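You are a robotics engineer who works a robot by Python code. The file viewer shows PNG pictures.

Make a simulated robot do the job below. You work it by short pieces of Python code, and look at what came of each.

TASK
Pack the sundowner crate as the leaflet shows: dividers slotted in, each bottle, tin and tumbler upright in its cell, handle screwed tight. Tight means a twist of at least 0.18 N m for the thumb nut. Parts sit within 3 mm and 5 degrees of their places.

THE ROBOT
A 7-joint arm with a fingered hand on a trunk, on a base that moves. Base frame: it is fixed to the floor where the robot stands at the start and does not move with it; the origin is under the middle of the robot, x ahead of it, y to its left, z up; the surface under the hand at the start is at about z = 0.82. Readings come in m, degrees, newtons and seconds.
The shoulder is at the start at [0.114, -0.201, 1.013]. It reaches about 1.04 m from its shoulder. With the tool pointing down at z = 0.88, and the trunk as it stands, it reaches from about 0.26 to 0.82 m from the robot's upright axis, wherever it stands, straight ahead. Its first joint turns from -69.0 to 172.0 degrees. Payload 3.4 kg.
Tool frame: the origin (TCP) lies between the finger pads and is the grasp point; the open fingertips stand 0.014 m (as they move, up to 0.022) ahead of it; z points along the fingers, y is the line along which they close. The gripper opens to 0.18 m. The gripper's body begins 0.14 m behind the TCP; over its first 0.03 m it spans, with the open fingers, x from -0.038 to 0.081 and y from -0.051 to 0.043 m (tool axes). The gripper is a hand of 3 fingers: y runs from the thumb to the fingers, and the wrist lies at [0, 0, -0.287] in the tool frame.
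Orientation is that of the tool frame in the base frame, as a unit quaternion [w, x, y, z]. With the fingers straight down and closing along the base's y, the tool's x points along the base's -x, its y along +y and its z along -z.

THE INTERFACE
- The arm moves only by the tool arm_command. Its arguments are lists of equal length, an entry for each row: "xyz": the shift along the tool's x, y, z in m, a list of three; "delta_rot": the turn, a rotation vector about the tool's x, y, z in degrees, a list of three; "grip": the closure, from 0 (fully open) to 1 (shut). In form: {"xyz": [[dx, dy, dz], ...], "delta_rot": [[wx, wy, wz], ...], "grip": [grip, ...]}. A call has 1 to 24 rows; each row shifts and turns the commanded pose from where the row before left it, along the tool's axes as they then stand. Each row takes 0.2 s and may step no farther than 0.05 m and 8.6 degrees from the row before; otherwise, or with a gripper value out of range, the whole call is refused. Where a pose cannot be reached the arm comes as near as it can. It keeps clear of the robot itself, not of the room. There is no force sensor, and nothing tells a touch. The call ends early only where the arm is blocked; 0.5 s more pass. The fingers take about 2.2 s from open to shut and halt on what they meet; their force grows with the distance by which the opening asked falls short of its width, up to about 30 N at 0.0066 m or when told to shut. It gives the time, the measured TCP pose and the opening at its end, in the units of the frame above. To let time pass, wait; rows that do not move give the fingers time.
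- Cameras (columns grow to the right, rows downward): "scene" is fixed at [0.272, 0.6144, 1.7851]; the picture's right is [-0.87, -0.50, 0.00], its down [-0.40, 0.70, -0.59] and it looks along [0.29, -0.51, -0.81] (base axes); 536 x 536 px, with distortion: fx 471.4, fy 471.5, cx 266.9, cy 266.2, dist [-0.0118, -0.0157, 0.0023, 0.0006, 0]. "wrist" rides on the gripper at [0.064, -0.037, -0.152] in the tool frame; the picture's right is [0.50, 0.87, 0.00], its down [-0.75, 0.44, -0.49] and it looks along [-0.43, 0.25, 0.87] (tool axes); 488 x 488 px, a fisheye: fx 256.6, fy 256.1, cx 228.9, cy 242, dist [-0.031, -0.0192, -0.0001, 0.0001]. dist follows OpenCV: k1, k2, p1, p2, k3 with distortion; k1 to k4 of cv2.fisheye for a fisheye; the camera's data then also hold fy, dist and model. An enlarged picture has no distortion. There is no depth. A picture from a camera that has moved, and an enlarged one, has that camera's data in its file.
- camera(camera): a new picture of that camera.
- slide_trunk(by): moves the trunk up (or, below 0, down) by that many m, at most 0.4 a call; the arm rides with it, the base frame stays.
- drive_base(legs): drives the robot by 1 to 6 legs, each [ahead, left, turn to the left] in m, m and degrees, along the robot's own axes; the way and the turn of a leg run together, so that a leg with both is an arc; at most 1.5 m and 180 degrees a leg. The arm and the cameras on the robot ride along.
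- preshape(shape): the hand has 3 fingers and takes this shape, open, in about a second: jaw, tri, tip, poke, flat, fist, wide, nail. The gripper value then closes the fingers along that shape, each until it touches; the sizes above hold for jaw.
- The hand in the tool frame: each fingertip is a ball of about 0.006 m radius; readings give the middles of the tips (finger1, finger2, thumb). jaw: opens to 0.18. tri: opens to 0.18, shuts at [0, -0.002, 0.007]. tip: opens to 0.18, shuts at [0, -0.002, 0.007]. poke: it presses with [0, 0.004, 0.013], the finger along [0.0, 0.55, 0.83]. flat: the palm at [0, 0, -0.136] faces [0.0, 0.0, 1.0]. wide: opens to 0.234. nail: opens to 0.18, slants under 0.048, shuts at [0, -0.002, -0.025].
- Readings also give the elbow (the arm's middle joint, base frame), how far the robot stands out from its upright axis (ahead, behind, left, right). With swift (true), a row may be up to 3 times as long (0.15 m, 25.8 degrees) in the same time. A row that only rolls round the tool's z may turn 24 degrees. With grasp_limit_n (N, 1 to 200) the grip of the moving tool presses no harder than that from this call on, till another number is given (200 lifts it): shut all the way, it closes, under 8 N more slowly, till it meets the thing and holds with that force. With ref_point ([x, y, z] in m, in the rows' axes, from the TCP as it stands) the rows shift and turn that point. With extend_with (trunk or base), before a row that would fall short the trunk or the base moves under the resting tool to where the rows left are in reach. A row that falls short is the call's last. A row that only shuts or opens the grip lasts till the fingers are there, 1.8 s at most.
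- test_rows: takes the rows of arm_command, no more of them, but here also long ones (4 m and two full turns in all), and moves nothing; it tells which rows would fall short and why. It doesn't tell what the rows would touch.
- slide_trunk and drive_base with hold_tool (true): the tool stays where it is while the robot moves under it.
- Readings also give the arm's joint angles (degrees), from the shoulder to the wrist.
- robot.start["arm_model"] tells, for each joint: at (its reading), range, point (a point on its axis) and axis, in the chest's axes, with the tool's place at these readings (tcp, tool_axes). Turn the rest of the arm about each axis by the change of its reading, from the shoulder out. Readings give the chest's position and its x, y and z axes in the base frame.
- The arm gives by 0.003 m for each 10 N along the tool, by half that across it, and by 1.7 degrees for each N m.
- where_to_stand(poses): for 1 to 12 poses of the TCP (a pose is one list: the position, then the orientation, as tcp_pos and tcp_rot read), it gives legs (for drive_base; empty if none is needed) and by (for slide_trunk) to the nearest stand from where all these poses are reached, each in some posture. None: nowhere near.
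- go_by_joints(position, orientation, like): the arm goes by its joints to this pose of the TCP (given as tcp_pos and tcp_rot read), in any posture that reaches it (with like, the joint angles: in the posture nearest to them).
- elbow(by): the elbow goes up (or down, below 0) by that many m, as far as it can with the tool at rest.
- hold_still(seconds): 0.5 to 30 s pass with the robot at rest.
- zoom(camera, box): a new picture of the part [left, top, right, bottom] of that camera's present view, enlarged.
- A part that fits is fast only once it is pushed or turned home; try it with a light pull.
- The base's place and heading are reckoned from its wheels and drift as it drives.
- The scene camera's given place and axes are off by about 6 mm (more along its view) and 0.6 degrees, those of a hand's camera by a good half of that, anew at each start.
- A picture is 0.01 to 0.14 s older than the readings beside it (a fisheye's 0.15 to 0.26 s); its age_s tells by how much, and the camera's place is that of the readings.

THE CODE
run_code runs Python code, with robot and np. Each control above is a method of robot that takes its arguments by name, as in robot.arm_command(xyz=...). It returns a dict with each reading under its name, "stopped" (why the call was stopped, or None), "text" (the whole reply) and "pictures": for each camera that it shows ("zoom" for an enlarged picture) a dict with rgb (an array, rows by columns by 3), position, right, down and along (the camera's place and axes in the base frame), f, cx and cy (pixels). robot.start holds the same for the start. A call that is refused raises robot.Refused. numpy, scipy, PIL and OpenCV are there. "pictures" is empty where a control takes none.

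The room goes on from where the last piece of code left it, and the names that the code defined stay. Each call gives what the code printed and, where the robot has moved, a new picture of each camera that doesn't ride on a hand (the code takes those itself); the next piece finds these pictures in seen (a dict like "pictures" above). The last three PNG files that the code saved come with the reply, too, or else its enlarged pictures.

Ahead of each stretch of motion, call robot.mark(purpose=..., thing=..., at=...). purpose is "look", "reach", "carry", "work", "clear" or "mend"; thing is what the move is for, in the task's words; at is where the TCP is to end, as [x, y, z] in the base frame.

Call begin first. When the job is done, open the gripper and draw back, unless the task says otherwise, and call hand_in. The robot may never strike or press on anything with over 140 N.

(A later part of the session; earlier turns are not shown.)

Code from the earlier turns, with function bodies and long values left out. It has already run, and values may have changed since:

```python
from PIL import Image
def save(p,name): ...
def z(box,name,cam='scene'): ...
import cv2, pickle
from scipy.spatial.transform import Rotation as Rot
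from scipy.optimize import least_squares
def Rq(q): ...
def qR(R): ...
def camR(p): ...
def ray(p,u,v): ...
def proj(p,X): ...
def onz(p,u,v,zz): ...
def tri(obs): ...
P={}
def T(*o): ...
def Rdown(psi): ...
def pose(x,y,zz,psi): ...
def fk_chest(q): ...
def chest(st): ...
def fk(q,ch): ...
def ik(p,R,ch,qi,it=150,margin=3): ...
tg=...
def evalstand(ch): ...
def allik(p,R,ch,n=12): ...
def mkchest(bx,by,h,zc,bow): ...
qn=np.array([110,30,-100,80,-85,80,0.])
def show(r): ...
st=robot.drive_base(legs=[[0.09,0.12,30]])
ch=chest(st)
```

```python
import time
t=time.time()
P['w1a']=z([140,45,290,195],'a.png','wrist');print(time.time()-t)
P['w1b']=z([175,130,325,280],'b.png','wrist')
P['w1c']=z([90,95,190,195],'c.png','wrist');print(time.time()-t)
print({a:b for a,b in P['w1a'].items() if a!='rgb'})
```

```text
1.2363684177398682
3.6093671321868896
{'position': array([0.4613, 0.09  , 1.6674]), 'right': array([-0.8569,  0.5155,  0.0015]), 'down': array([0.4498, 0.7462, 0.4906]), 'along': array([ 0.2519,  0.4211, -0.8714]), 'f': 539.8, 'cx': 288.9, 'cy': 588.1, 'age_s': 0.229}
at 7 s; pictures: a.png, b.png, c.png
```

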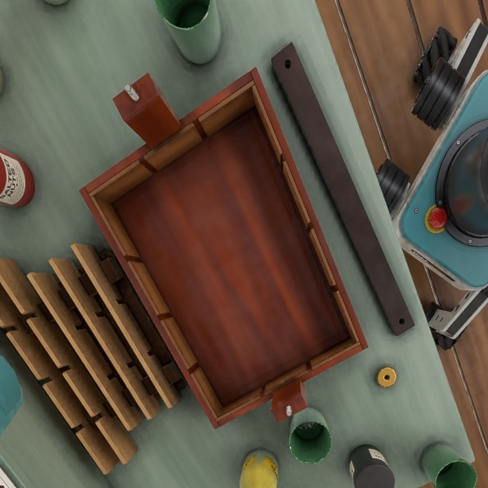

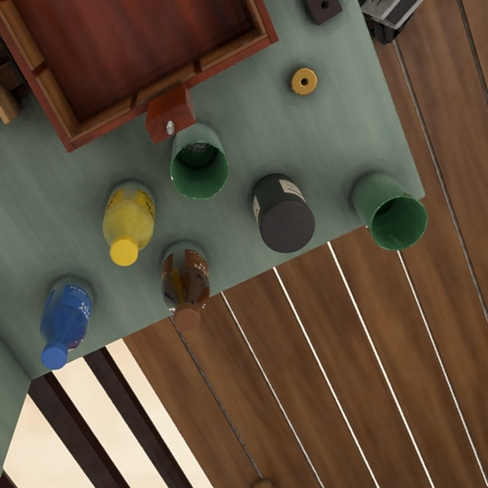

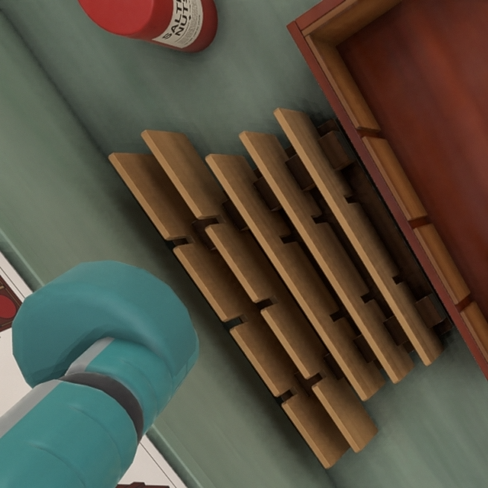

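```python
lib=r'''
from PIL import ImageDraw
CAL={'scene':np.zeros(6),'wrist':np.zeros(6)}   # rotvec (cam frame), shift (cam frame)
V={}
def orth(R):
    u,s,vt=np.linalg.svd(R);return u@vt
def newview(name,cam,raw=None,state=None):
    raw=raw or robot.camera(camera=cam)['pictures'][cam]
    V[name]=dict(cam=cam,raw=raw,tiles=[],C=np.array(raw['position']),R=orth(camR(raw)),d=np.zeros(6),st=state)
    return V[name]
def vpose(v,cal=None,d=None):
    c=(CAL[v['cam']] if cal is None else cal)+(v['d'] if d is None else d)
    return v['C']+v['R']@c[3:],v['R']@Rot.from_rotvec(c[:3]).as_matrix()
def tocam(v,X):
    C,R=vpose(v);return (np.atleast_2d(X)-C)@R
def pixc(p,c):
    if p.get('model')=='fisheye':
        r=np.hypot(c[:,0],c[:,1])+1e-12;t=np.arctan2(r,c[:,2]);k=p['dist']
        td=t*(1+k[0]*t**2+k[1]*t**4+k[2]*t**6+k[3]*t**8)
        return np.c_[p['cx']+p['f']*td*c[:,0]/r,p['cy']+p['fy']*td*c[:,1]/r]
    x=c[:,0]/c[:,2];y=c[:,1]/c[:,2]
    if 'dist' in p:
        k1,k2,p1,p2,k3=p['dist'];r2=x*x+y*y;g=1+k1*r2+k2*r2*r2+k3*r2**3
        x,y=x*g+2*p1*x*y+p2*(r2+2*x*x),y*g+p1*(r2+2*y*y)+2*p2*x*y
        return np.c_[p['cx']+p['f']*x,p['cy']+p['fy']*y]
    return np.c_[p['cx']+p['f']*x,p['cy']+p['f']*y]
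def addtile(name,X,size=None):
    v=V[name];n=v['raw']['rgb'].shape[0];uv=pixc(v['raw'],tocam(v,X))
    c=(uv.min(0)+uv.max(0))/2;s=max(size or n/6,(uv.max(0)-uv.min(0)).max()+6);s=int(min(np.ceil(s),n))
    l=int(np.clip(round(c[0]-s/2),0,n-s));t=int(np.clip(round(c[1]-s/2),0,n-s))
    p=robot.zoom(camera=v['cam'],box=[l,t,l+s,t+s])['pictures']['zoom'];v['tiles'].append(p);return p
def covered(name,X,fmin):
    v=V[name];c=tocam(v,X)
    for p in v['tiles']:
        if p['f']>=fmin:
            uv=pixc(p,c);n=p['rgb'].shape[0]
            if uv.min()>1 and uv.max()<n-2:return True
    return False
def sample(name,X):
    v=V[name];sh=X.shape[:-1];c=tocam(v,X.reshape(-1,3));out=np.zeros(sh+(3,),np.uint8)
    for p in [v['raw']]+sorted(v['tiles'],key=lambda p:p['f']):
        uv=pixc(p,c).reshape(sh+(2,)).astype(np.float32);h,w=p['rgb'].shape[:2]
        ok=(uv[...,0]>=0)&(uv[...,0]<=w-1)&(uv[...,1]>=0)&(uv[...,1]<=h-1)&(c[:,2].reshape(sh)>0)
        if ok.any():
            im=cv2.remap(np.ascontiguousarray(p['rgb']),uv[...,0],uv[...,1],cv2.INTER_CUBIC,borderMode=cv2.BORDER_REPLICATE);out[ok]=im[ok]
    return out
def basis(name,X,mode):
    if isinstance(mode,tuple):return np.array(mode[0],float),np.array(mode[1],float)
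    if mode=='top':return np.array([0,-1.,0]),np.array([-1.,0,0])
    C,R=vpose(V[name]);a=X-C;a/=np.linalg.norm(a);r=np.cross(a,[0,0,1.]);r/=np.linalg.norm(r);return r,np.cross(a,r)
SH={}
def sheet(fn,items,n=250,cols=4,live=(),gain=1.0,lines=None,cross=True,gamma=0.75):
    "items: (view,label,X,width_m,mode)"
    rows=(len(items)+cols-1)//cols;cols=min(cols,len(items));S=np.zeros((rows*n,cols*n,3),np.uint8);meta=[]
    for i,(name,lab,X,w,mode) in enumerate(items):
        X=np.array(X,float);r,d=basis(name,X,mode);s=w/n;g=(np.arange(n)-n/2)*s
        G=X+g[None,:,None]*r+g[:,None,None]*d;cor=G[[0,0,-1,-1],[0,-1,0,-1]]
        if name in live:
            dist=np.linalg.norm(X-vpose(V[name])[0]);need=min(dist/s*0.5,900 if V[name]['cam']=='wrist' else 2500)
            if not covered(name,cor,need):addtile(name,cor)
        im=sample(name,G);im=(255*np.clip(gain*im/255.,0,1)**gamma).astype(np.uint8);im=Image.fromarray(im);D=ImageDraw.Draw(im)
        if lines is not None:
            C=vpose(V[name])[0];nn=np.cross(r,d)
            for L in lines:
                col=(255,255,0)
                if isinstance(L,tuple):L,col=L
                L=np.array(L,float);k=((X-C)@nn)/((L-C)@nn)
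                if (k<=0).any():continue
                Q=C+(L-C)*k[:,None]-X;D.line([(float(a),float(b)) for a,b in np.c_[Q@r,Q@d]/s+n/2],fill=col)
        if cross:
            for a,b in [(6,14),(-14,-6)]:
                D.line([(n/2+a,n/2),(n/2+b,n/2)],fill=(0,255,255));D.line([(n/2,n/2+a),(n/2,n/2+b)],fill=(0,255,255))
        D.text((3,2),f'{name} {lab}',fill=(255,255,255));D.rectangle([0,0,n,n],outline=(0,0,0))
        S[i//cols*n:i//cols*n+n,i%cols*n:i%cols*n+n]=np.array(im);meta.append((name,lab,X,r,d,s))
    Image.fromarray(S).save(fn);SH[fn]=(meta,n,cols)
def pk(fn,u,v):
    meta,n,cols=SH[fn];i=int(v//n)*cols+int(u//n);name,lab,X,r,d,s=meta[i]
    return name,lab,X+(u%n-n/2)*s*r+(v%n-n/2)*s*d
OBS={};PTS={}
def ob(fn,*uvs):
    for t in uvs:
        name,lab,X=pk(fn,t[0],t[1]);lab=t[2] if len(t)>2 else lab
        c=tocam(V[name],X)[0];OBS[(name,lab)]=c/np.linalg.norm(c);PTS.setdefault(lab,X)
def tri2(lab,views=None):
    A=np.zeros((3,3));b=np.zeros(3);L=[]
    for (n,l),c in OBS.items():
        if l==lab and (views is None or n in views):
            C,R=vpose(V[n]);d=R@c;M=np.eye(3)-np.outer(d,d);A+=M;b+=M@C;L.append((n,C,d))
    X=np.linalg.solve(A,b);return X,{n:round(1000*float(np.linalg.norm(np.cross(X-C,d))),2) for n,C,d in L}
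def atz(name,lab,zz):
    C,R=vpose(V[name]);d=R@OBS[(name,lab)];return C+d*(zz-C[2])/d[2]
'''
exec(lib);open('lib.py','w').write(lib)
newview('S','scene');newview('w1','wrist',P['w1'],st)
PTS.update(A=np.array([.6227,-.1087,.902]),B=np.array([.3967,-.0989,.902]),C=np.array([.4104,.2003,.901]),D=np.array([.6375,.192,.901]),
 studR=np.array([.5091,-.1055,1.05]),studL=np.array([.520,.202,1.05]),nutR=np.array([.3364,-.2127,.846]),nutL=np.array([.392,.264,.846]),holeR=np.array([.3545,-.0984,.844]),holeL=np.array([.345,.208,.844]),
 yel2=np.array([.6697,-.2715,.987]),blue=np.array([.7414,.3555,.99]))
names=list(PTS)
sheet('a.png',[('S',k,PTS[k],0.05,'top') for k in names],live=['S'])
sheet('b.png',[('w1',k,PTS[k],0.05,'top') for k in names],live=['w1'])
```

```text
at 7 s; pictures: a.png, b.png
```

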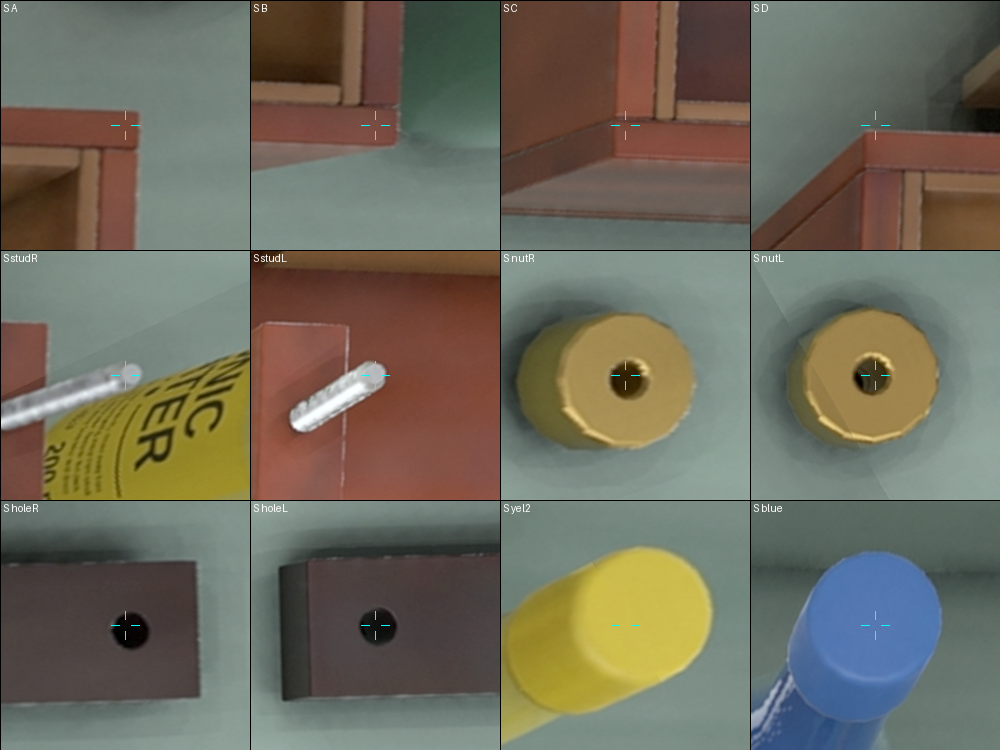

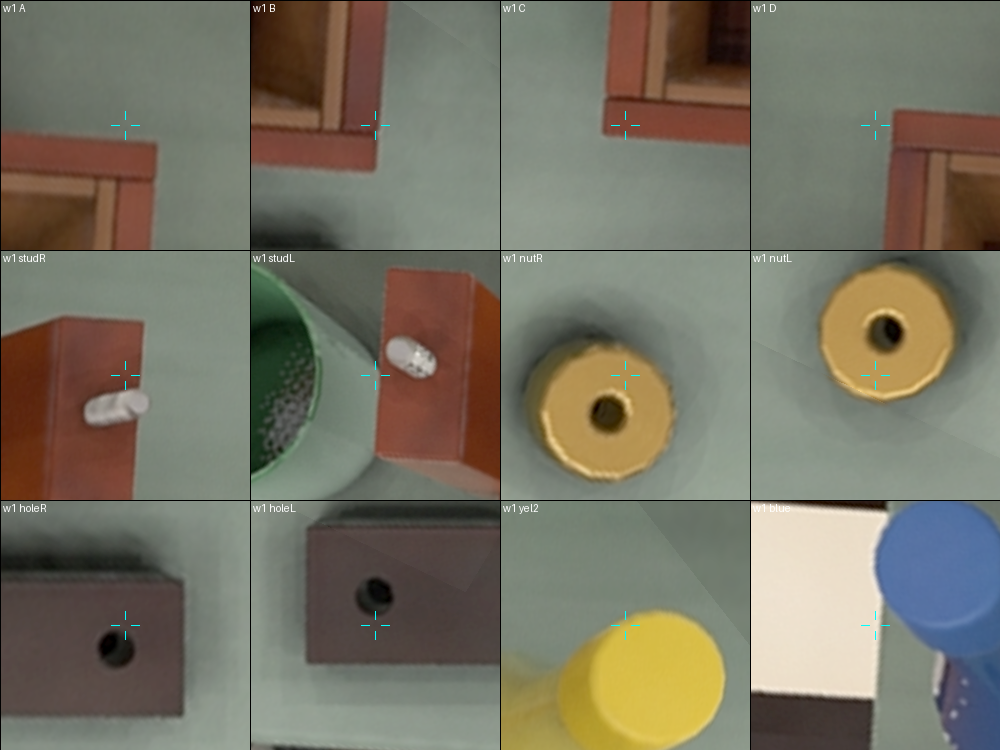

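```python
ob('a.png',(139,112),(397,145),(615,156),(865,132),(132,374),(374,375),(629,379),(873,375),(130,630),(378,626),(644,614),(874,618))
ob('b.png',(157,143),(376,170),(603,134),(893,110),(136,402),(399,350),(608,413),(886,333),(116,649),(374,596),(657,678),(942,565))
for k in names: print(k,*tri2(k))
sheet('a.png',[('S','wall',[.85,.05,.83],0.9,'top'),('w1','wall',[.85,.05,.83],0.9,'top')],n=500,live=['S','w1'])
sheet('b.png',[('S','wall',[.85,.05,1.0],0.9,'top'),('w1','wall',[.85,.05,1.0],0.9,'top')],n=500,live=['S','w1'])
```

```text
A [ 0.6231 -0.1149  0.8989] {'S': 3.5, 'w1': 3.5}
B [ 0.39   -0.096   0.9119] {'S': 1.49, 'w1': 1.49}
C [0.4063 0.2037 0.9022] {'S': 2.47, 'w1': 2.47}
D [0.6416 0.1893 0.8908] {'S': 1.28, 'w1': 1.28}
studR [ 0.5061 -0.106   1.0521] {'S': 2.75, 'w1': 2.75}
studL [0.5243 0.1981 1.042 ] {'S': 1.6, 'w1': 1.6}
nutR [ 0.3329 -0.2036  0.8589] {'S': 2.17, 'w1': 2.17}
nutL [0.3964 0.2624 0.8375] {'S': 3.54, 'w1': 3.54}
holeR [ 0.3518 -0.0944  0.8514] {'S': 1.19, 'w1': 1.19}
holeL [0.3477 0.2075 0.8418] {'S': 2.95, 'w1': 2.95}
yel2 [ 0.6648 -0.2752  0.9885] {'S': 6.43, 'w1': 6.43}
blue [0.7592 0.3489 0.9685] {'S': 3.25, 'w1': 3.25}
at 7 s; pictures: a.png, b.png
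```

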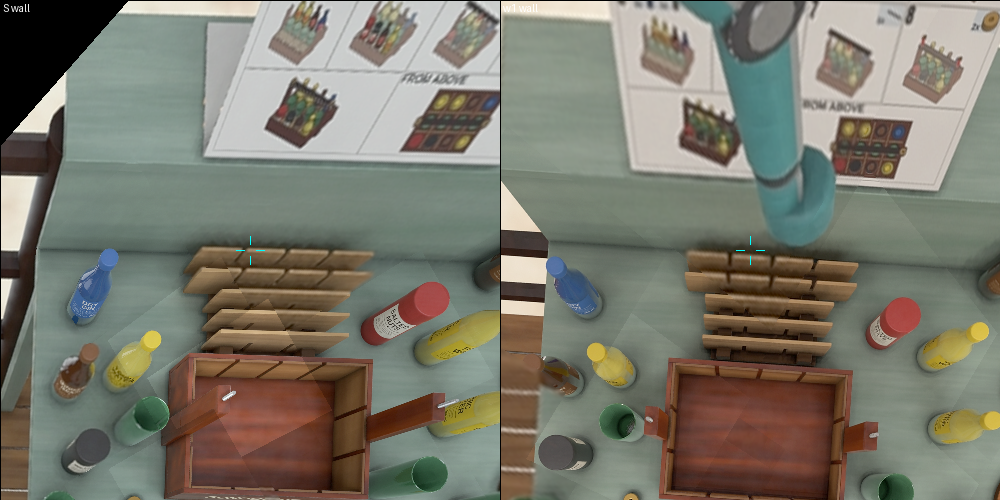

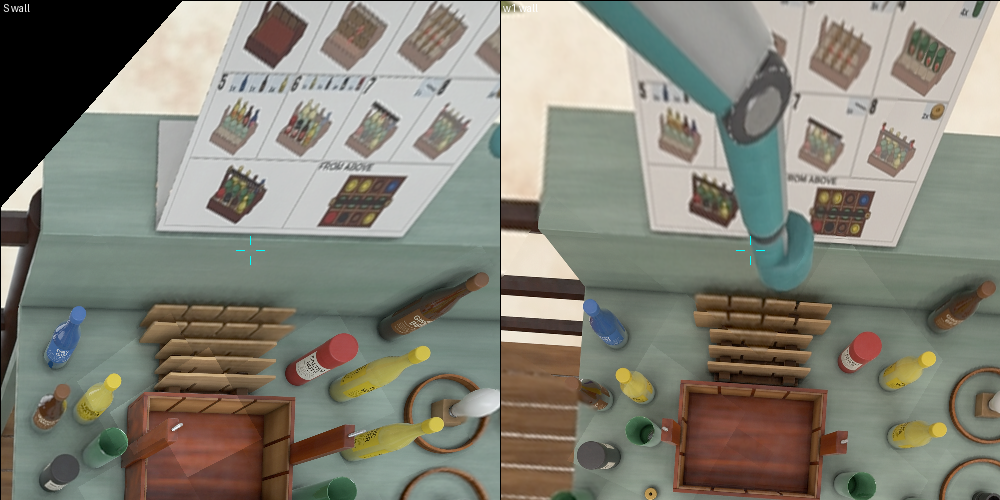

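```python
ch=chest(st);qc=np.array(st['joint angles'])
pt=np.array([0.62,0.08,1.17]);
qg,e=ik(pt,Rdown(268),ch,[115,60,-108,100,-75,85,-120]);print(qg.round(),e,fk(qg,ch)[2][3])
for s in np.linspace(0,1,11):
    p,R,pts,_=fk(qc+(qg-qc)*s,ch);print(p.round(3),R[:,2].round(2),pts[3].round(2))
```

```text
[ 116.   67. -112.  101.  -79.   91. -117.] 7.33232573486516e-05 [ 0.4807 -0.2485  1.4465]
[0.492 0.153 1.519] [ 0. -0. -1.] [ 0.34 -0.15  1.7 ]
[0.536 0.048 1.525] [ 0.07  0.08 -0.99] [ 0.31 -0.23  1.68]
[ 0.561 -0.046  1.5  ] [ 0.1   0.16 -0.98] [ 0.28 -0.3   1.63]
[ 0.575 -0.111  1.448] [ 0.09  0.25 -0.96] [ 0.27 -0.35  1.58]
[ 0.585 -0.138  1.381] [ 0.04  0.33 -0.94] [ 0.28 -0.38  1.51]
[ 0.595 -0.126  1.312] [-0.02  0.39 -0.92] [ 0.3  -0.39  1.45]
[ 0.602 -0.085  1.254] [-0.09  0.41 -0.91] [ 0.33 -0.38  1.41]
[ 0.605 -0.03   1.212] [-0.14  0.37 -0.92] [ 0.38 -0.36  1.38]
[0.606 0.023 1.185] [-0.16  0.29 -0.95] [ 0.42 -0.32  1.38]
[0.609 0.063 1.171] [-0.11  0.16 -0.98] [ 0.46 -0.29  1.4 ]
[0.62 0.08 1.17] [ 0. -0. -1.] [ 0.48 -0.25  1.45]
at 7 s; pictures: none, as the robot has not moved
```

```python
st=robot.go_by_joints(position=pt.tolist(),orientation=[float(a) for a in qR(Rdown(268))],like=[float(a) for a in qg]);print(st['text'])
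newview('w2','wrist',None,st);save(V['w2']['raw'],'a.png')
for k in names: PTS[k]=tri2(k)[0]
print(pixc(V['w2']['raw'],tocam(V['w2'],np.array([PTS[k] for k in names]))).round())
```

```text
time: 13.8
tcp_pos: [0.6199, 0.0803, 1.1698]
tcp_rot: [-0.001, 0.718, 0.696, -0.001]
opening: 0.1797
shape: jaw
fingertips: [[0.0834, 0.048, 0.006], [-0.0834, 0.0475, 0.007], [-0.0006, -0.0959, 0.0076]]
joint angles: [71.4, 64.9, -57.1, 102.6, -94.6, 107.4, -114.4]
elbow: [0.4935, -0.2337, 1.3602]
trunk travel left (down, up): [-0.482, 0.06]
robot x, y, heading: [0.0539, 0.1356, 29.1]
stands out: [0.559, 0.286, 0.267, 0.626]
chest position: [0.0623, 0.1304, 1.4012]
chest axes: [[0.8748, 0.4845, -0.0033], [-0.4845, 0.8748, 0.0054], [0.0055, -0.0031, 1.0]]
[[183. 246.]
 [ 79. 192.]
 [149.  44.]
 [272. 106.]
 [ 97. 262.]
 [202.  50.]
 [ 63. 215.]
 [170.  26.]
 [ 80. 175.]
 [134.  42.]
 [167. 335.]
 [390.  75.]]
at 14 s; pictures: scene, a.png
```

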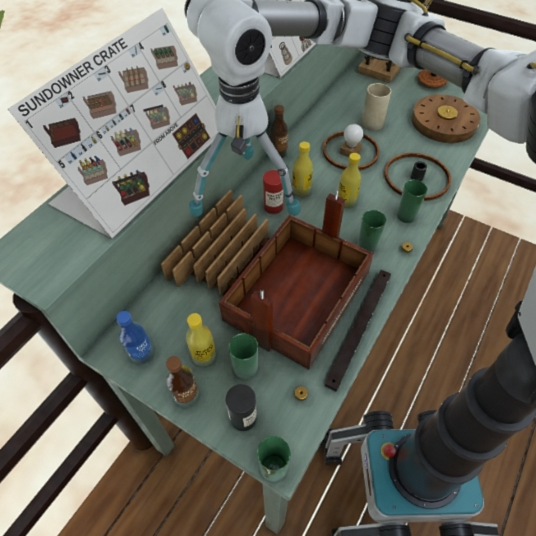

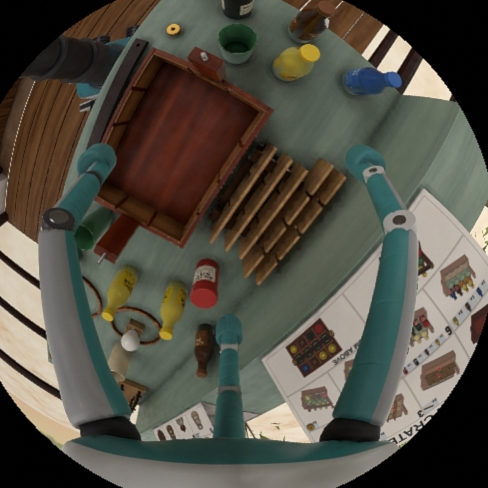

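```python
V['w1']['tiles']+= [P['w1a'],P['w1b'],P['w1c']]
PTS['brownR']=np.array([.80,-.377,.985]);PTS['yel1']=np.array([.536,-.293,.987]);PTS['yelL']=np.array([.623,.29,.987]);PTS['red']=np.array([.702,-.176,.938])
n2=['A','C','D','studR','studL','nutL','holeL','yel2','blue','brownR','yel1','yelL']
sheet('a.png',[('w2',k,PTS[k],0.05,'top') for k in n2],live=['w2'])
sheet('b.png',[(v,k,PTS[k],0.06,'top') for v in ['S','w1'] for k in ['brownR','yel1','yelL']],cols=3,live=['S'])
sheet('c.png',[(v,'rack',[.74,.03,.898],0.33,'top') for v in ['S','w2']],n=600,live=['S','w2'])
```

```text
at 14 s; pictures: a.png, b.png, c.png
```

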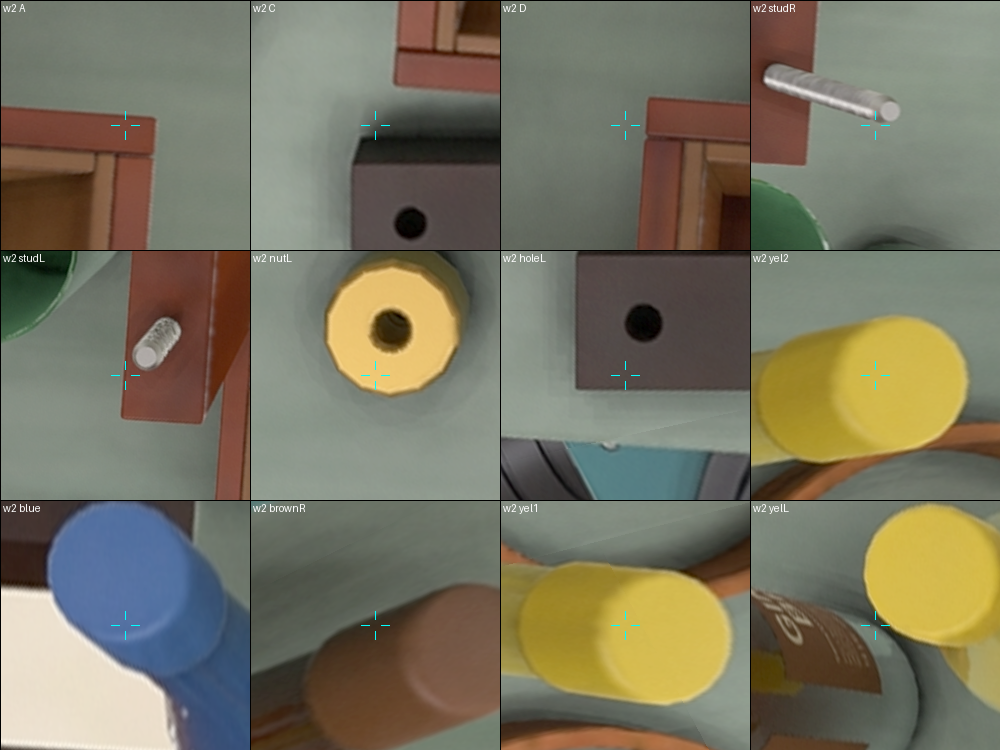

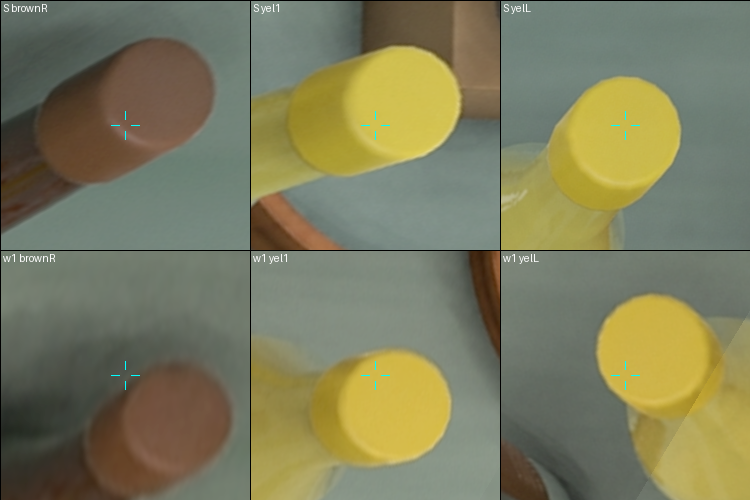

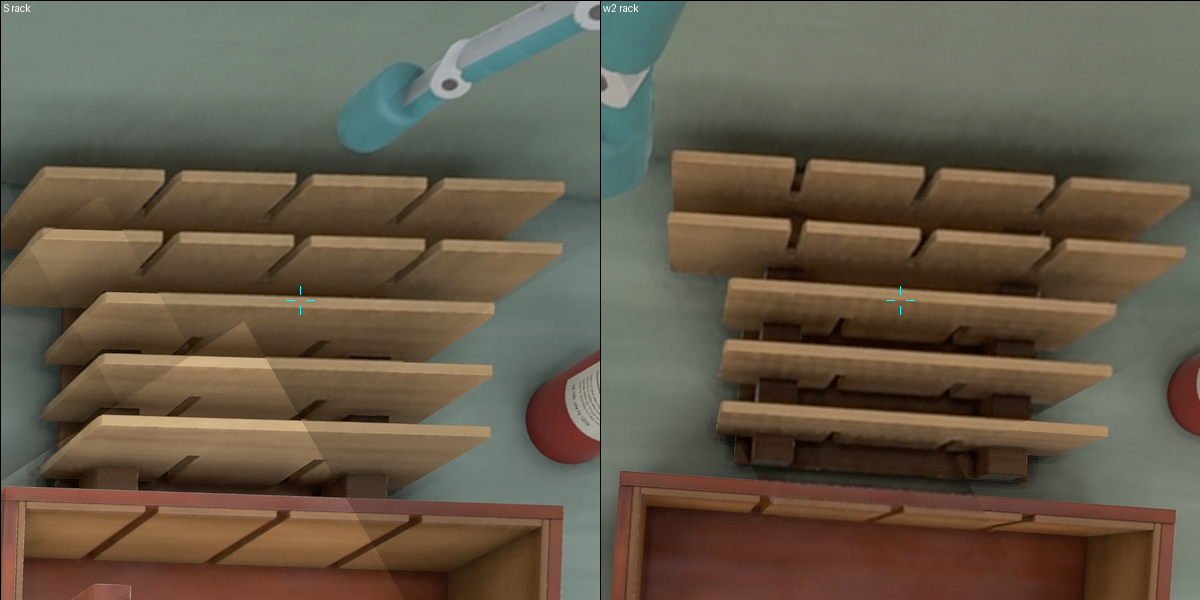

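```python
ob('a.png',(156,118),(394,85),(648,97),(890,111),(146,357),(391,330),(643,322),(900,383),(117,571),(468,651),(665,636),(932,571))
ob('b.png',(158,95),(404,102),(624,133),(176,417),(394,405),(654,350))
lib2=r'''
SAMEZ=[['A','B','C','D'],['studR','studL'],['nutR','nutL'],['holeR','holeL'],['yel1','yel2','yelL']]
SIG={}
def BA(sp=0.0004,sr=0.06,verbose=True):
    from collections import Counter
    cnt=Counter(l for (n,l) in OBS);labs=[l for l in cnt if cnt[l]>=2]
    wv=[n for n in V if V[n]['cam']=='wrist' and any(k[0]==n and k[1] in labs for k in OBS)]
    x0=np.r_[CAL['scene'],CAL['wrist'],np.concatenate([V[n]['d'] for n in wv]),np.concatenate([tri2(l)[0] for l in labs])]
    o=12+6*len(wv);keys=[k for k in OBS if k[1] in labs];li={l:i for i,l in enumerate(labs)}
    def parts(x):
        X=x[o:].reshape(-1,3);ps={}
        for n in set(k[0] for k in keys):
            ps[n]=vpose(V[n],x[0:6],np.zeros(6)) if V[n]['cam']=='scene' else vpose(V[n],x[6:12],x[12+6*wv.index(n):18+6*wv.index(n)])
        E=[]
        for n,l in keys:
            C,R=ps[n];w=X[li[l]]-C;d=R@OBS[(n,l)];E.append(w-d*(w@d))
        return X,np.array(E)
    sg=np.array([SIG.get(k[1],0.00025) for k in keys])
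    def f(x):
        X,E=parts(x);r=[(E/sg[:,None]).ravel(),x[0:3]/np.radians(1.5),x[3:6]/0.015,x[6:9]/np.radians(0.3),x[9:12]/0.003]
        D=x[12:o].reshape(-1,6);r+=[(D[:,:3]/np.radians(sr)).ravel(),(D[:,3:]/sp).ravel()]
        for g in SAMEZ:
            zz=np.array([X[li[l],2] for l in g if l in li])
            if len(zz)>1:r.append((zz-zz.mean())/0.0002)
        return np.concatenate(r)
    s=least_squares(f,x0,x_scale=0.001,loss='soft_l1',f_scale=2.5);x=s.x
    CAL['scene']=x[:6];CAL['wrist']=x[6:12]
    for i,n in enumerate(wv):V[n]['d']=x[12+6*i:18+6*i]
    X,E=parts(x);cov=np.linalg.pinv(s.jac.T@s.jac);sd=np.sqrt(np.diag(cov))
    for l in labs:PTS[l]=X[li[l]].copy()
    if verbose:
        fm=lambda c:np.r_[np.degrees(c[:3]),1000*c[3:]].round(2)
        print('cost',round(s.cost,1),'scene',fm(x[:6]),'wrist',fm(x[6:12]),'sd',fm(sd[6:12]))
        for n in wv:print(n,fm(V[n]['d']))
        for l in labs:
            if verbose is True or l in verbose:print(l,X[li[l]].round(4),(1000*sd[o+3*li[l]:o+3*li[l]+3]).round(1),{k[0]:round(1000*float(np.linalg.norm(e)),2) for k,e in zip(keys,E) if k[1]==l})
'''
exec(lib2);open('lib2.py','w').write(lib2)
for k in ['yel1','yel2','yelL','blue','brownR']:SIG[k]=0.0005
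BA()
```

```text
cost 5.5 scene [ -0.33   0.62   1.69  -9.97 -12.05   5.44] wrist [-0.06 -0.18 -0.19 -0.3  -2.52 -1.26] sd [0.06 0.16 0.26 0.66 1.63 2.67]
w1 [-0.01 -0.01  0.   -0.01 -0.02 -0.01]
w2 [ 0.01  0.   -0.01  0.   -0.03 -0.01]
A [ 0.6218 -0.1187  0.9013] [1.3 0.9 3.3] {'S': 0.11, 'w1': 0.14, 'w2': 0.09}
B [ 0.39   -0.1027  0.9013] [1.2 1.1 3.3] {'S': 0.13, 'w1': 0.11}
C [0.4108 0.2009 0.9014] [0.9 1.  3.3] {'S': 0.15, 'w1': 0.11, 'w2': 0.05}
D [0.6426 0.185  0.9013] [0.9 0.9 3.3] {'S': 0.06, 'w1': 0.09, 'w2': 0.03}
studR [ 0.5056 -0.1117  1.0484] [1.2 0.7 3.2] {'S': 0.15, 'w1': 0.14, 'w2': 0.04}
studL [0.5266 0.1943 1.0483] [0.8 0.6 3.2] {'S': 0.12, 'w1': 0.07, 'w2': 0.04}
nutR [ 0.3303 -0.2161  0.8372] [1.8 1.5 3.4] {'S': 0.04, 'w1': 0.04}
nutL [0.402  0.26   0.8372] [1.2 1.1 3.4] {'S': 0.08, 'w1': 0.16, 'w2': 0.11}
holeR [ 0.3516 -0.1017  0.8371] [1.2 1.3 3.4] {'S': 0.1, 'w1': 0.09}
holeL [0.3524 0.2052 0.8371] [1.  1.2 3.4] {'S': 0.09, 'w1': 0.17, 'w2': 0.13}
yel2 [ 0.6619 -0.282   0.9867] [2.1 1.3 3.3] {'S': 0.19, 'w1': 0.1, 'w2': 0.11}
blue [0.7568 0.3407 0.9868] [1.6 1.5 3.3] {'S': 0.13, 'w1': 0.19, 'w2': 0.12}
brownR [ 0.7924 -0.3926  0.9864] [2.8 2.3 3.5] {'w2': 0.06, 'S': 0.22, 'w1': 0.16}
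yel1 [ 0.5313 -0.3016  0.9867] [2.1 1.2 3.3] {'w2': 0.22, 'S': 0.1, 'w1': 0.24}
yelL [0.6308 0.2801 0.9866] [1.2 0.9 3.3] {'w2': 0.12, 'S': 0.16, 'w1': 0.03}
at 14 s; pictures: none, as the robot has not moved
```

```python
def toolpose(st): return np.array(st['tcp_pos']),Rq(st['tcp_rot'])
def tipsW(st):
    T_,R_=toolpose(st);return np.array([T_+R_@np.array(t) for t in st['fingertips']])
def circ(X,r,ax=(0,0,1),n=40):
    ax=np.array(ax,float);ax/=np.linalg.norm(ax);a=np.cross(ax,[1,0.1,0.2]);a/=np.linalg.norm(a);b=np.cross(ax,a);t=np.linspace(0,2*np.pi,n)
    return np.array(X)+r*(np.cos(t)[:,None]*a+np.sin(t)[:,None]*b)
newview('S2','scene')
tp=tipsW(st)
L=[circ(t,0.006,t-vpose(V['w2'])[0]) for t in tp]
sheet('a.png',[('w2',i,t,0.05,'view') for i,t in enumerate(tp)],n=400,live=['w2'],lines=L)
L=[circ(t,0.006,t-vpose(V['S2'])[0]) for t in tp]
sheet('b.png',[('S2',i,t,0.06,'view') for i,t in enumerate(tp)],n=400,live=['S2'],lines=L)
T_,R_=toolpose(st)
sheet('c.png',[('S2','hand',T_+[0,0,.09],0.32,'view')],n=700,live=['S2'],lines=L)
```

```text
at 14 s; pictures: a.png, b.png, c.png
```

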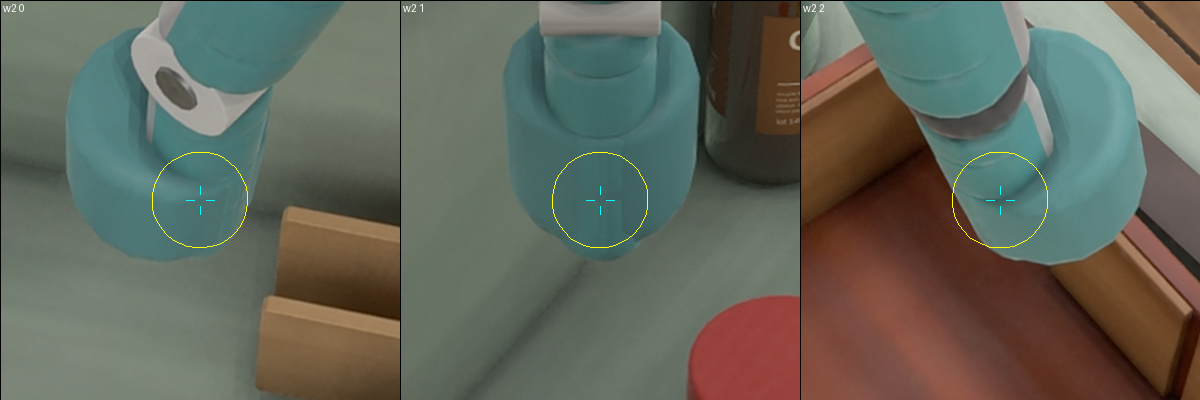

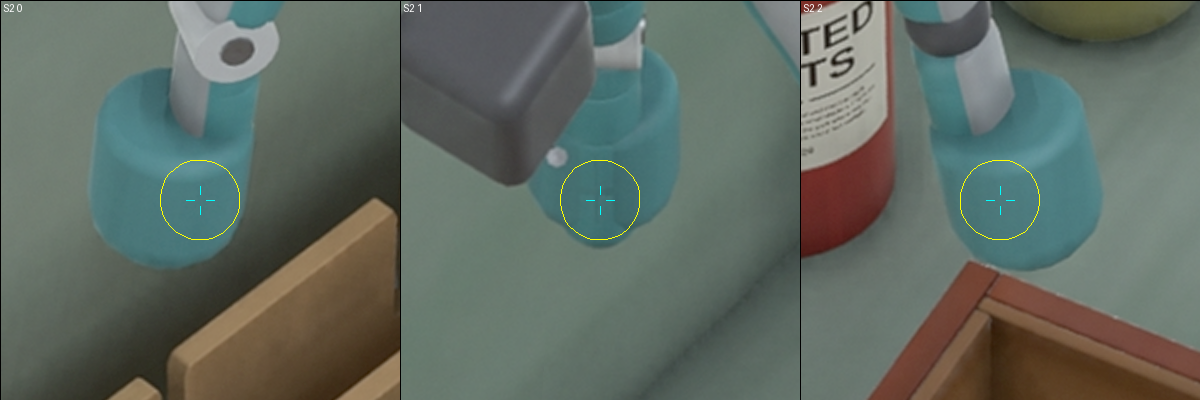

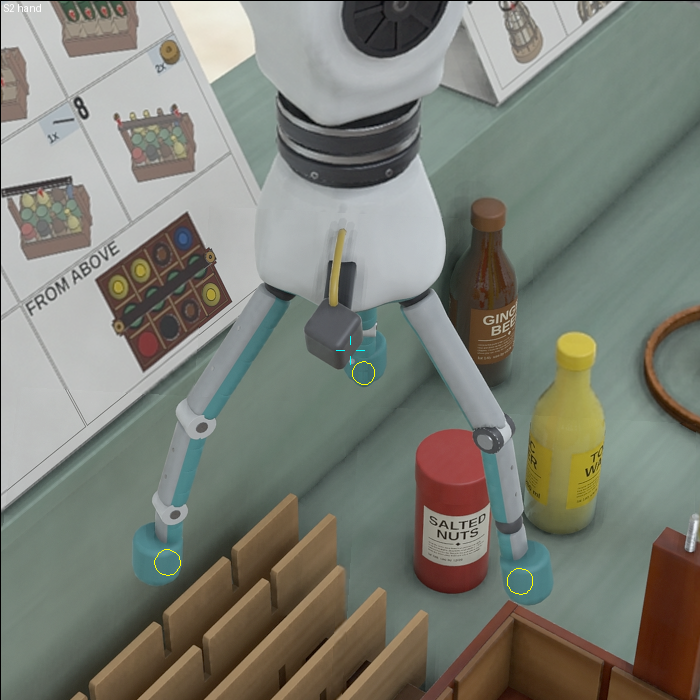

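```python
nm,lab,X=pk('a.png',602,210);c=tocam(V['w2'],X)[0]
FIX=[('w2',c/np.linalg.norm(c),tp[1].copy())]
lib2=lib2.replace("        for g in SAMEZ:","""        for n,c,Xf in FIX:
            C,R=vpose(V[n],x[6:12],np.zeros(6));w=Xf-C;d=R@c;r.append((w-d*(w@d))/0.0004)
        for g in SAMEZ:""")
exec(lib2)
ends={}
for k,(a,b) in dict(l2=((674,155),(1189,190)),l1=((670,217),(1185,252)),s3=((729,284),(1116,310)),s2=((725,345),(1112,371)),s1=((720,407),(1108,432))).items():
    for s_,(u,v) in zip('LR',(a,b)): ends[k+s_]=np.array([.74-(v-300)*.33/600,.03-(u-900)*.33/600,.898])
BA()
PTS.update(ends)
sheet('a.png',[('w2',k,ends[k],0.025,'top') for k in ends],live=['w2'],n=200,cols=5)
sheet('b.png',[('S2',k,ends[k],0.025,'top') for k in ends],live=['S2'],n=200,cols=5)
```

```text
cost 7.5 scene [ -0.33   0.58   1.65  -9.33 -12.91   4.28] wrist [-0.07 -0.15 -0.23 -0.23 -1.81 -2.74] sd [0.06 0.12 0.18 0.59 0.43 0.84]
w1 [-0.02 -0.01 -0.   -0.04 -0.01 -0.02]
w2 [ 0.02  0.   -0.01 -0.01 -0.05 -0.02]
A [ 0.622  -0.1184  0.903 ] [0.9 0.8 1.4] {'S': 0.11, 'w1': 0.17, 'w2': 0.13}
B [ 0.3903 -0.1027  0.903 ] [0.9 1.  1.4] {'S': 0.14, 'w1': 0.11}
C [0.4108 0.2009 0.9031] [0.8 0.9 1.4] {'S': 0.16, 'w1': 0.11, 'w2': 0.06}
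D [0.6425 0.1853 0.9031] [0.8 0.7 1.4] {'S': 0.08, 'w1': 0.12, 'w2': 0.04}
studR [ 0.5058 -0.1116  1.0501] [0.8 0.7 1.2] {'S': 0.14, 'w1': 0.12, 'w2': 0.03}
studL [0.5265 0.1944 1.05  ] [0.7 0.6 1.2] {'S': 0.1, 'w1': 0.06, 'w2': 0.04}
nutR [ 0.3307 -0.2161  0.839 ] [1.2 1.3 1.5] {'S': 0.02, 'w1': 0.02}
nutL [0.4019 0.26   0.839 ] [1.  1.  1.5] {'S': 0.07, 'w1': 0.15, 'w2': 0.11}
holeR [ 0.3519 -0.1017  0.8389] [0.9 1.1 1.5] {'S': 0.11, 'w1': 0.11}
holeL [0.3524 0.2052 0.8389] [0.9 1.1 1.5] {'S': 0.11, 'w1': 0.18, 'w2': 0.13}
yel2 [ 0.6622 -0.2816  0.9884] [1.3 1.1 1.3] {'S': 0.2, 'w1': 0.07, 'w2': 0.12}
blue [0.7565 0.341  0.9886] [1.3 1.  1.3] {'S': 0.09, 'w1': 0.13, 'w2': 0.09}
brownR [ 0.7929 -0.3922  0.988 ] [1.8 1.7 1.5] {'w2': 0.02, 'S': 0.2, 'w1': 0.19}
yel1 [ 0.5318 -0.3014  0.9884] [1.4 1.  1.3] {'w2': 0.19, 'S': 0.08, 'w1': 0.21}
yelL [0.6306 0.2803 0.9883] [1.  0.7 1.3] {'w2': 0.11, 'S': 0.12, 'w1': 0.02}
at 14 s; pictures: a.png, b.png
```

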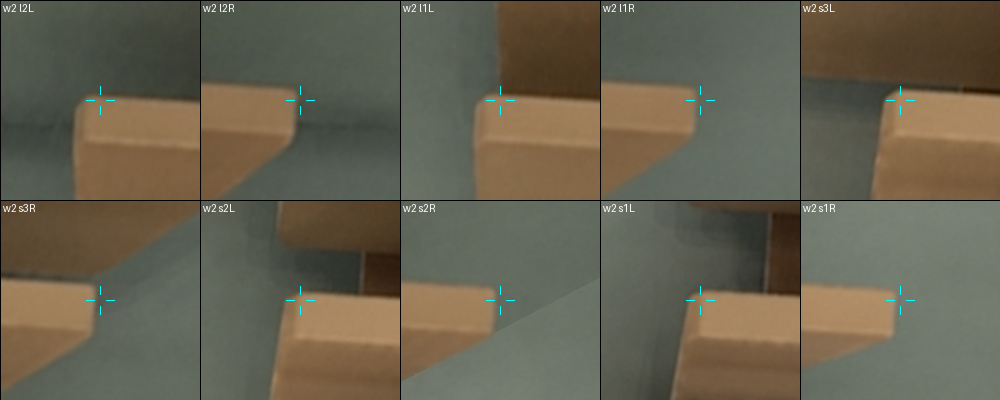

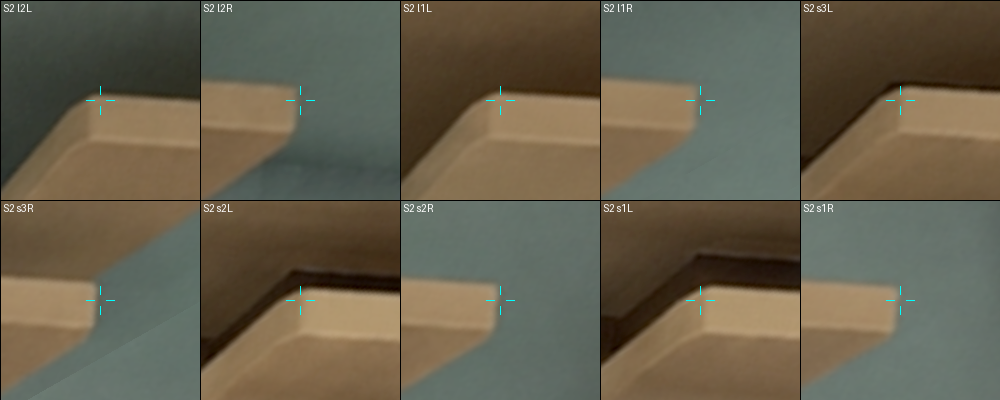

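```python
ob('a.png',(87,118),(296,111),(487,117),(695,110),(895,113),(95,309),(296,316),(495,311),(697,314),(895,314))
ob('b.png',(91,117),(297,109),(492,115),(696,107),(899,110),(96,306),(300,313),(496,308),(701,310),(897,311))
for k in ['l2','l1','s3','s2','s1']:
    a,ea=tri2(k+'L');b,eb=tri2(k+'R');PTS[k+'L']=a;PTS[k+'R']=b;d=a-b
    print(k,a,b,ea,eb,'mid',(a+b)/2,'len',np.linalg.norm(d).round(4),'yaw',np.degrees(np.arctan2(-d[0],d[1])).round(2))
def crateframe():
    c=np.mean([PTS[k] for k in 'ABCD'],0);d=PTS['D']-PTS['A']+PTS['C']-PTS['B'];return c,np.degrees(np.arctan2(-d[0],d[1]))
CC,CY=crateframe();print(CC,CY)
def cr(x,y,zz):
    a=np.radians(CY);return np.array([CC[0]+x*np.cos(a)-y*np.sin(a),CC[1]+x*np.sin(a)+y*np.cos(a),zz])
def crinv(X):
    a=np.radians(CY);d=np.array(X)-CC;return np.array([d[0]*np.cos(a)+d[1]*np.sin(a),-d[0]*np.sin(a)+d[1]*np.cos(a),X[2]])
def crmode():
    a=np.radians(CY);return ((np.sin(a),-np.cos(a),0),(-np.cos(a),-np.sin(a),0))
G={'gBL':(.0357,.142),'gBR':(.0357,-.142),'gFL':(-.0357,.142),'gFR':(-.0357,-.142),'hB1':(.106,.0715),'hB2':(.106,0),'hB3':(.106,-.0715),'hF1':(-.106,.0715),'hF2':(-.106,0),'hF3':(-.106,-.0715)}
for v,fn in [('w2','a.png'),('S2','b.png'),('w1','c.png')]:
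    sheet(fn,[(v,k,cr(*G[k],.902),0.025,crmode()) for k in G],live=['w2','S2'],n=200,cols=5)
```

```text
l2 [0.817  0.1559 0.8989] [ 0.7988 -0.1278  0.8989] {'w2': 0.04, 'S2': 0.04} {'w2': 0.09, 'S2': 0.09} mid [0.8079 0.014  0.8989] len 0.2843 yaw -3.68
l1 [0.783  0.1581 0.8992] [ 0.7646 -0.1251  0.8994] {'w2': 0.07, 'S2': 0.07} {'w2': 0.13, 'S2': 0.13} mid [0.7738 0.0165 0.8993] len 0.2838 yaw -3.71
s3 [0.7469 0.1248 0.8991] [ 0.7331 -0.0875  0.8992] {'w2': 0.11, 'S2': 0.11} {'w2': 0.12, 'S2': 0.12} mid [0.74   0.0187 0.8991] len 0.2127 yaw -3.72
s2 [0.713  0.1268 0.8991] [ 0.6993 -0.0852  0.8992] {'w2': 0.09, 'S2': 0.09} {'w2': 0.1, 'S2': 0.1} mid [0.7062 0.0208 0.8992] len 0.2125 yaw -3.69
s1 [0.6793 0.1295 0.8992] [ 0.6654 -0.083   0.8994] {'w2': 0.13, 'S2': 0.13} {'w2': 0.04, 'S2': 0.04} mid [0.6723 0.0232 0.8993] len 0.2129 yaw -3.73
[0.5164 0.0413 0.9031] -3.8607412867557613
at 14 s; pictures: a.png, b.png, c.png
```

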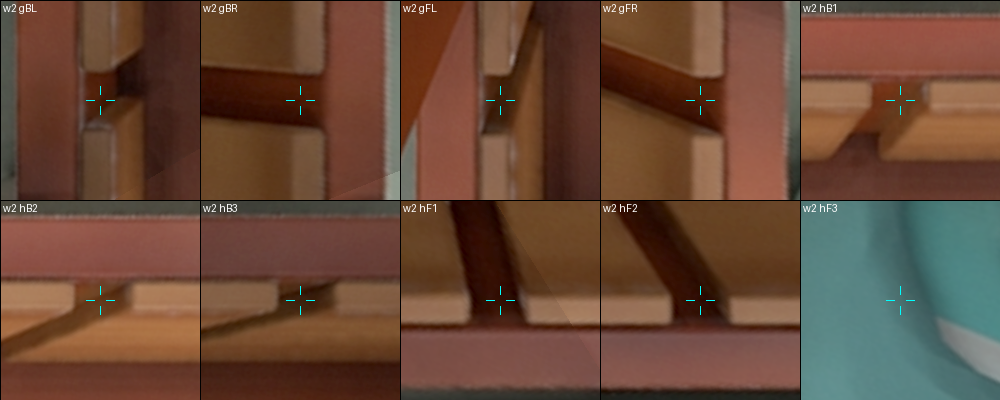

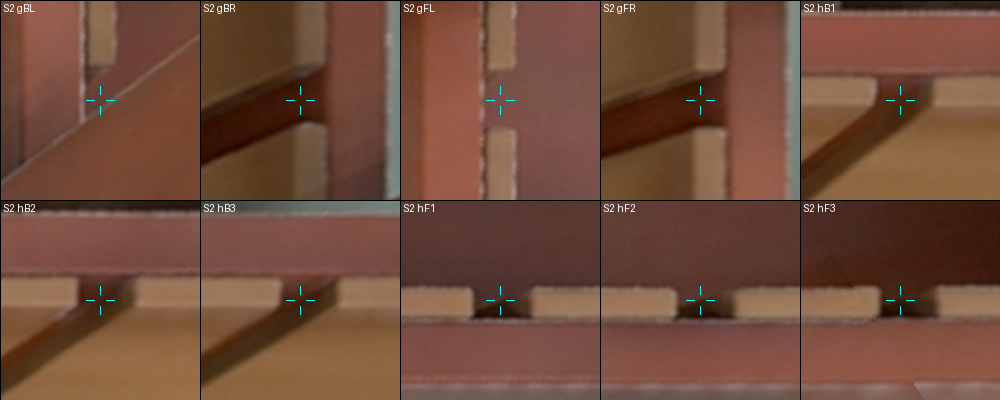

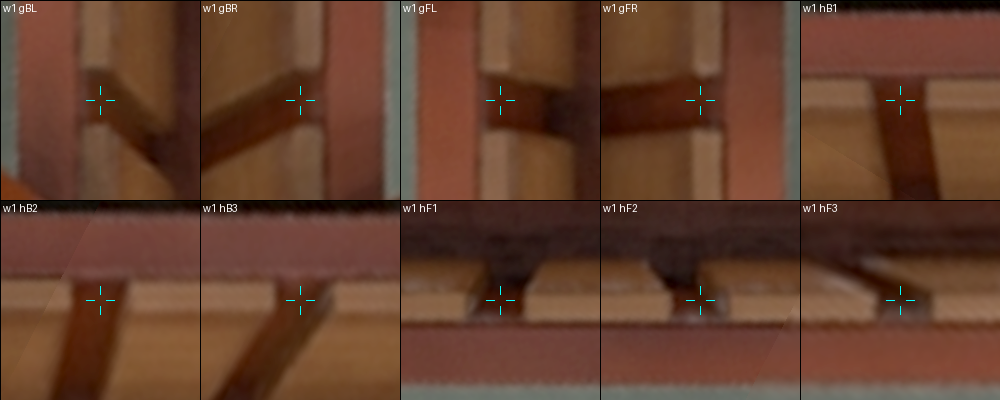

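```python
def vmode(yaw,side=1):
    a=np.radians(yaw);return ((side*np.sin(a),-side*np.cos(a),0),(0,0,-1))
it=[('S2','l1 face',PTS['l1L']+[-.003,0,-.04],0.1,vmode(-3.7)),('w2','l1 face',PTS['l1L']+[-.003,0,-.04],0.1,vmode(-3.7)),
('S2','crate front',cr(-.1161,.1522,.863),0.1,vmode(CY)),('w2','back inner',cr(.1045,.0,.863),0.1,vmode(CY)),('S2','back inner',cr(.1045,.0,.863),0.1,vmode(CY)),('S2','s1 face',(PTS['s1L']*.8+PTS['s1R']*.2)+[-.003,0,-.04],0.1,vmode(-3.7))]
sheet('a.png',it,n=400,cols=3,live=['S2','w2'])
sheet('b.png',[(v,'wall',[.845,.05,.95],0.6,vmode(-3)) for v in ['S2','w2']],n=600,live=['S2','w2'])
```

```text
at 14 s; pictures: a.png, b.png
```

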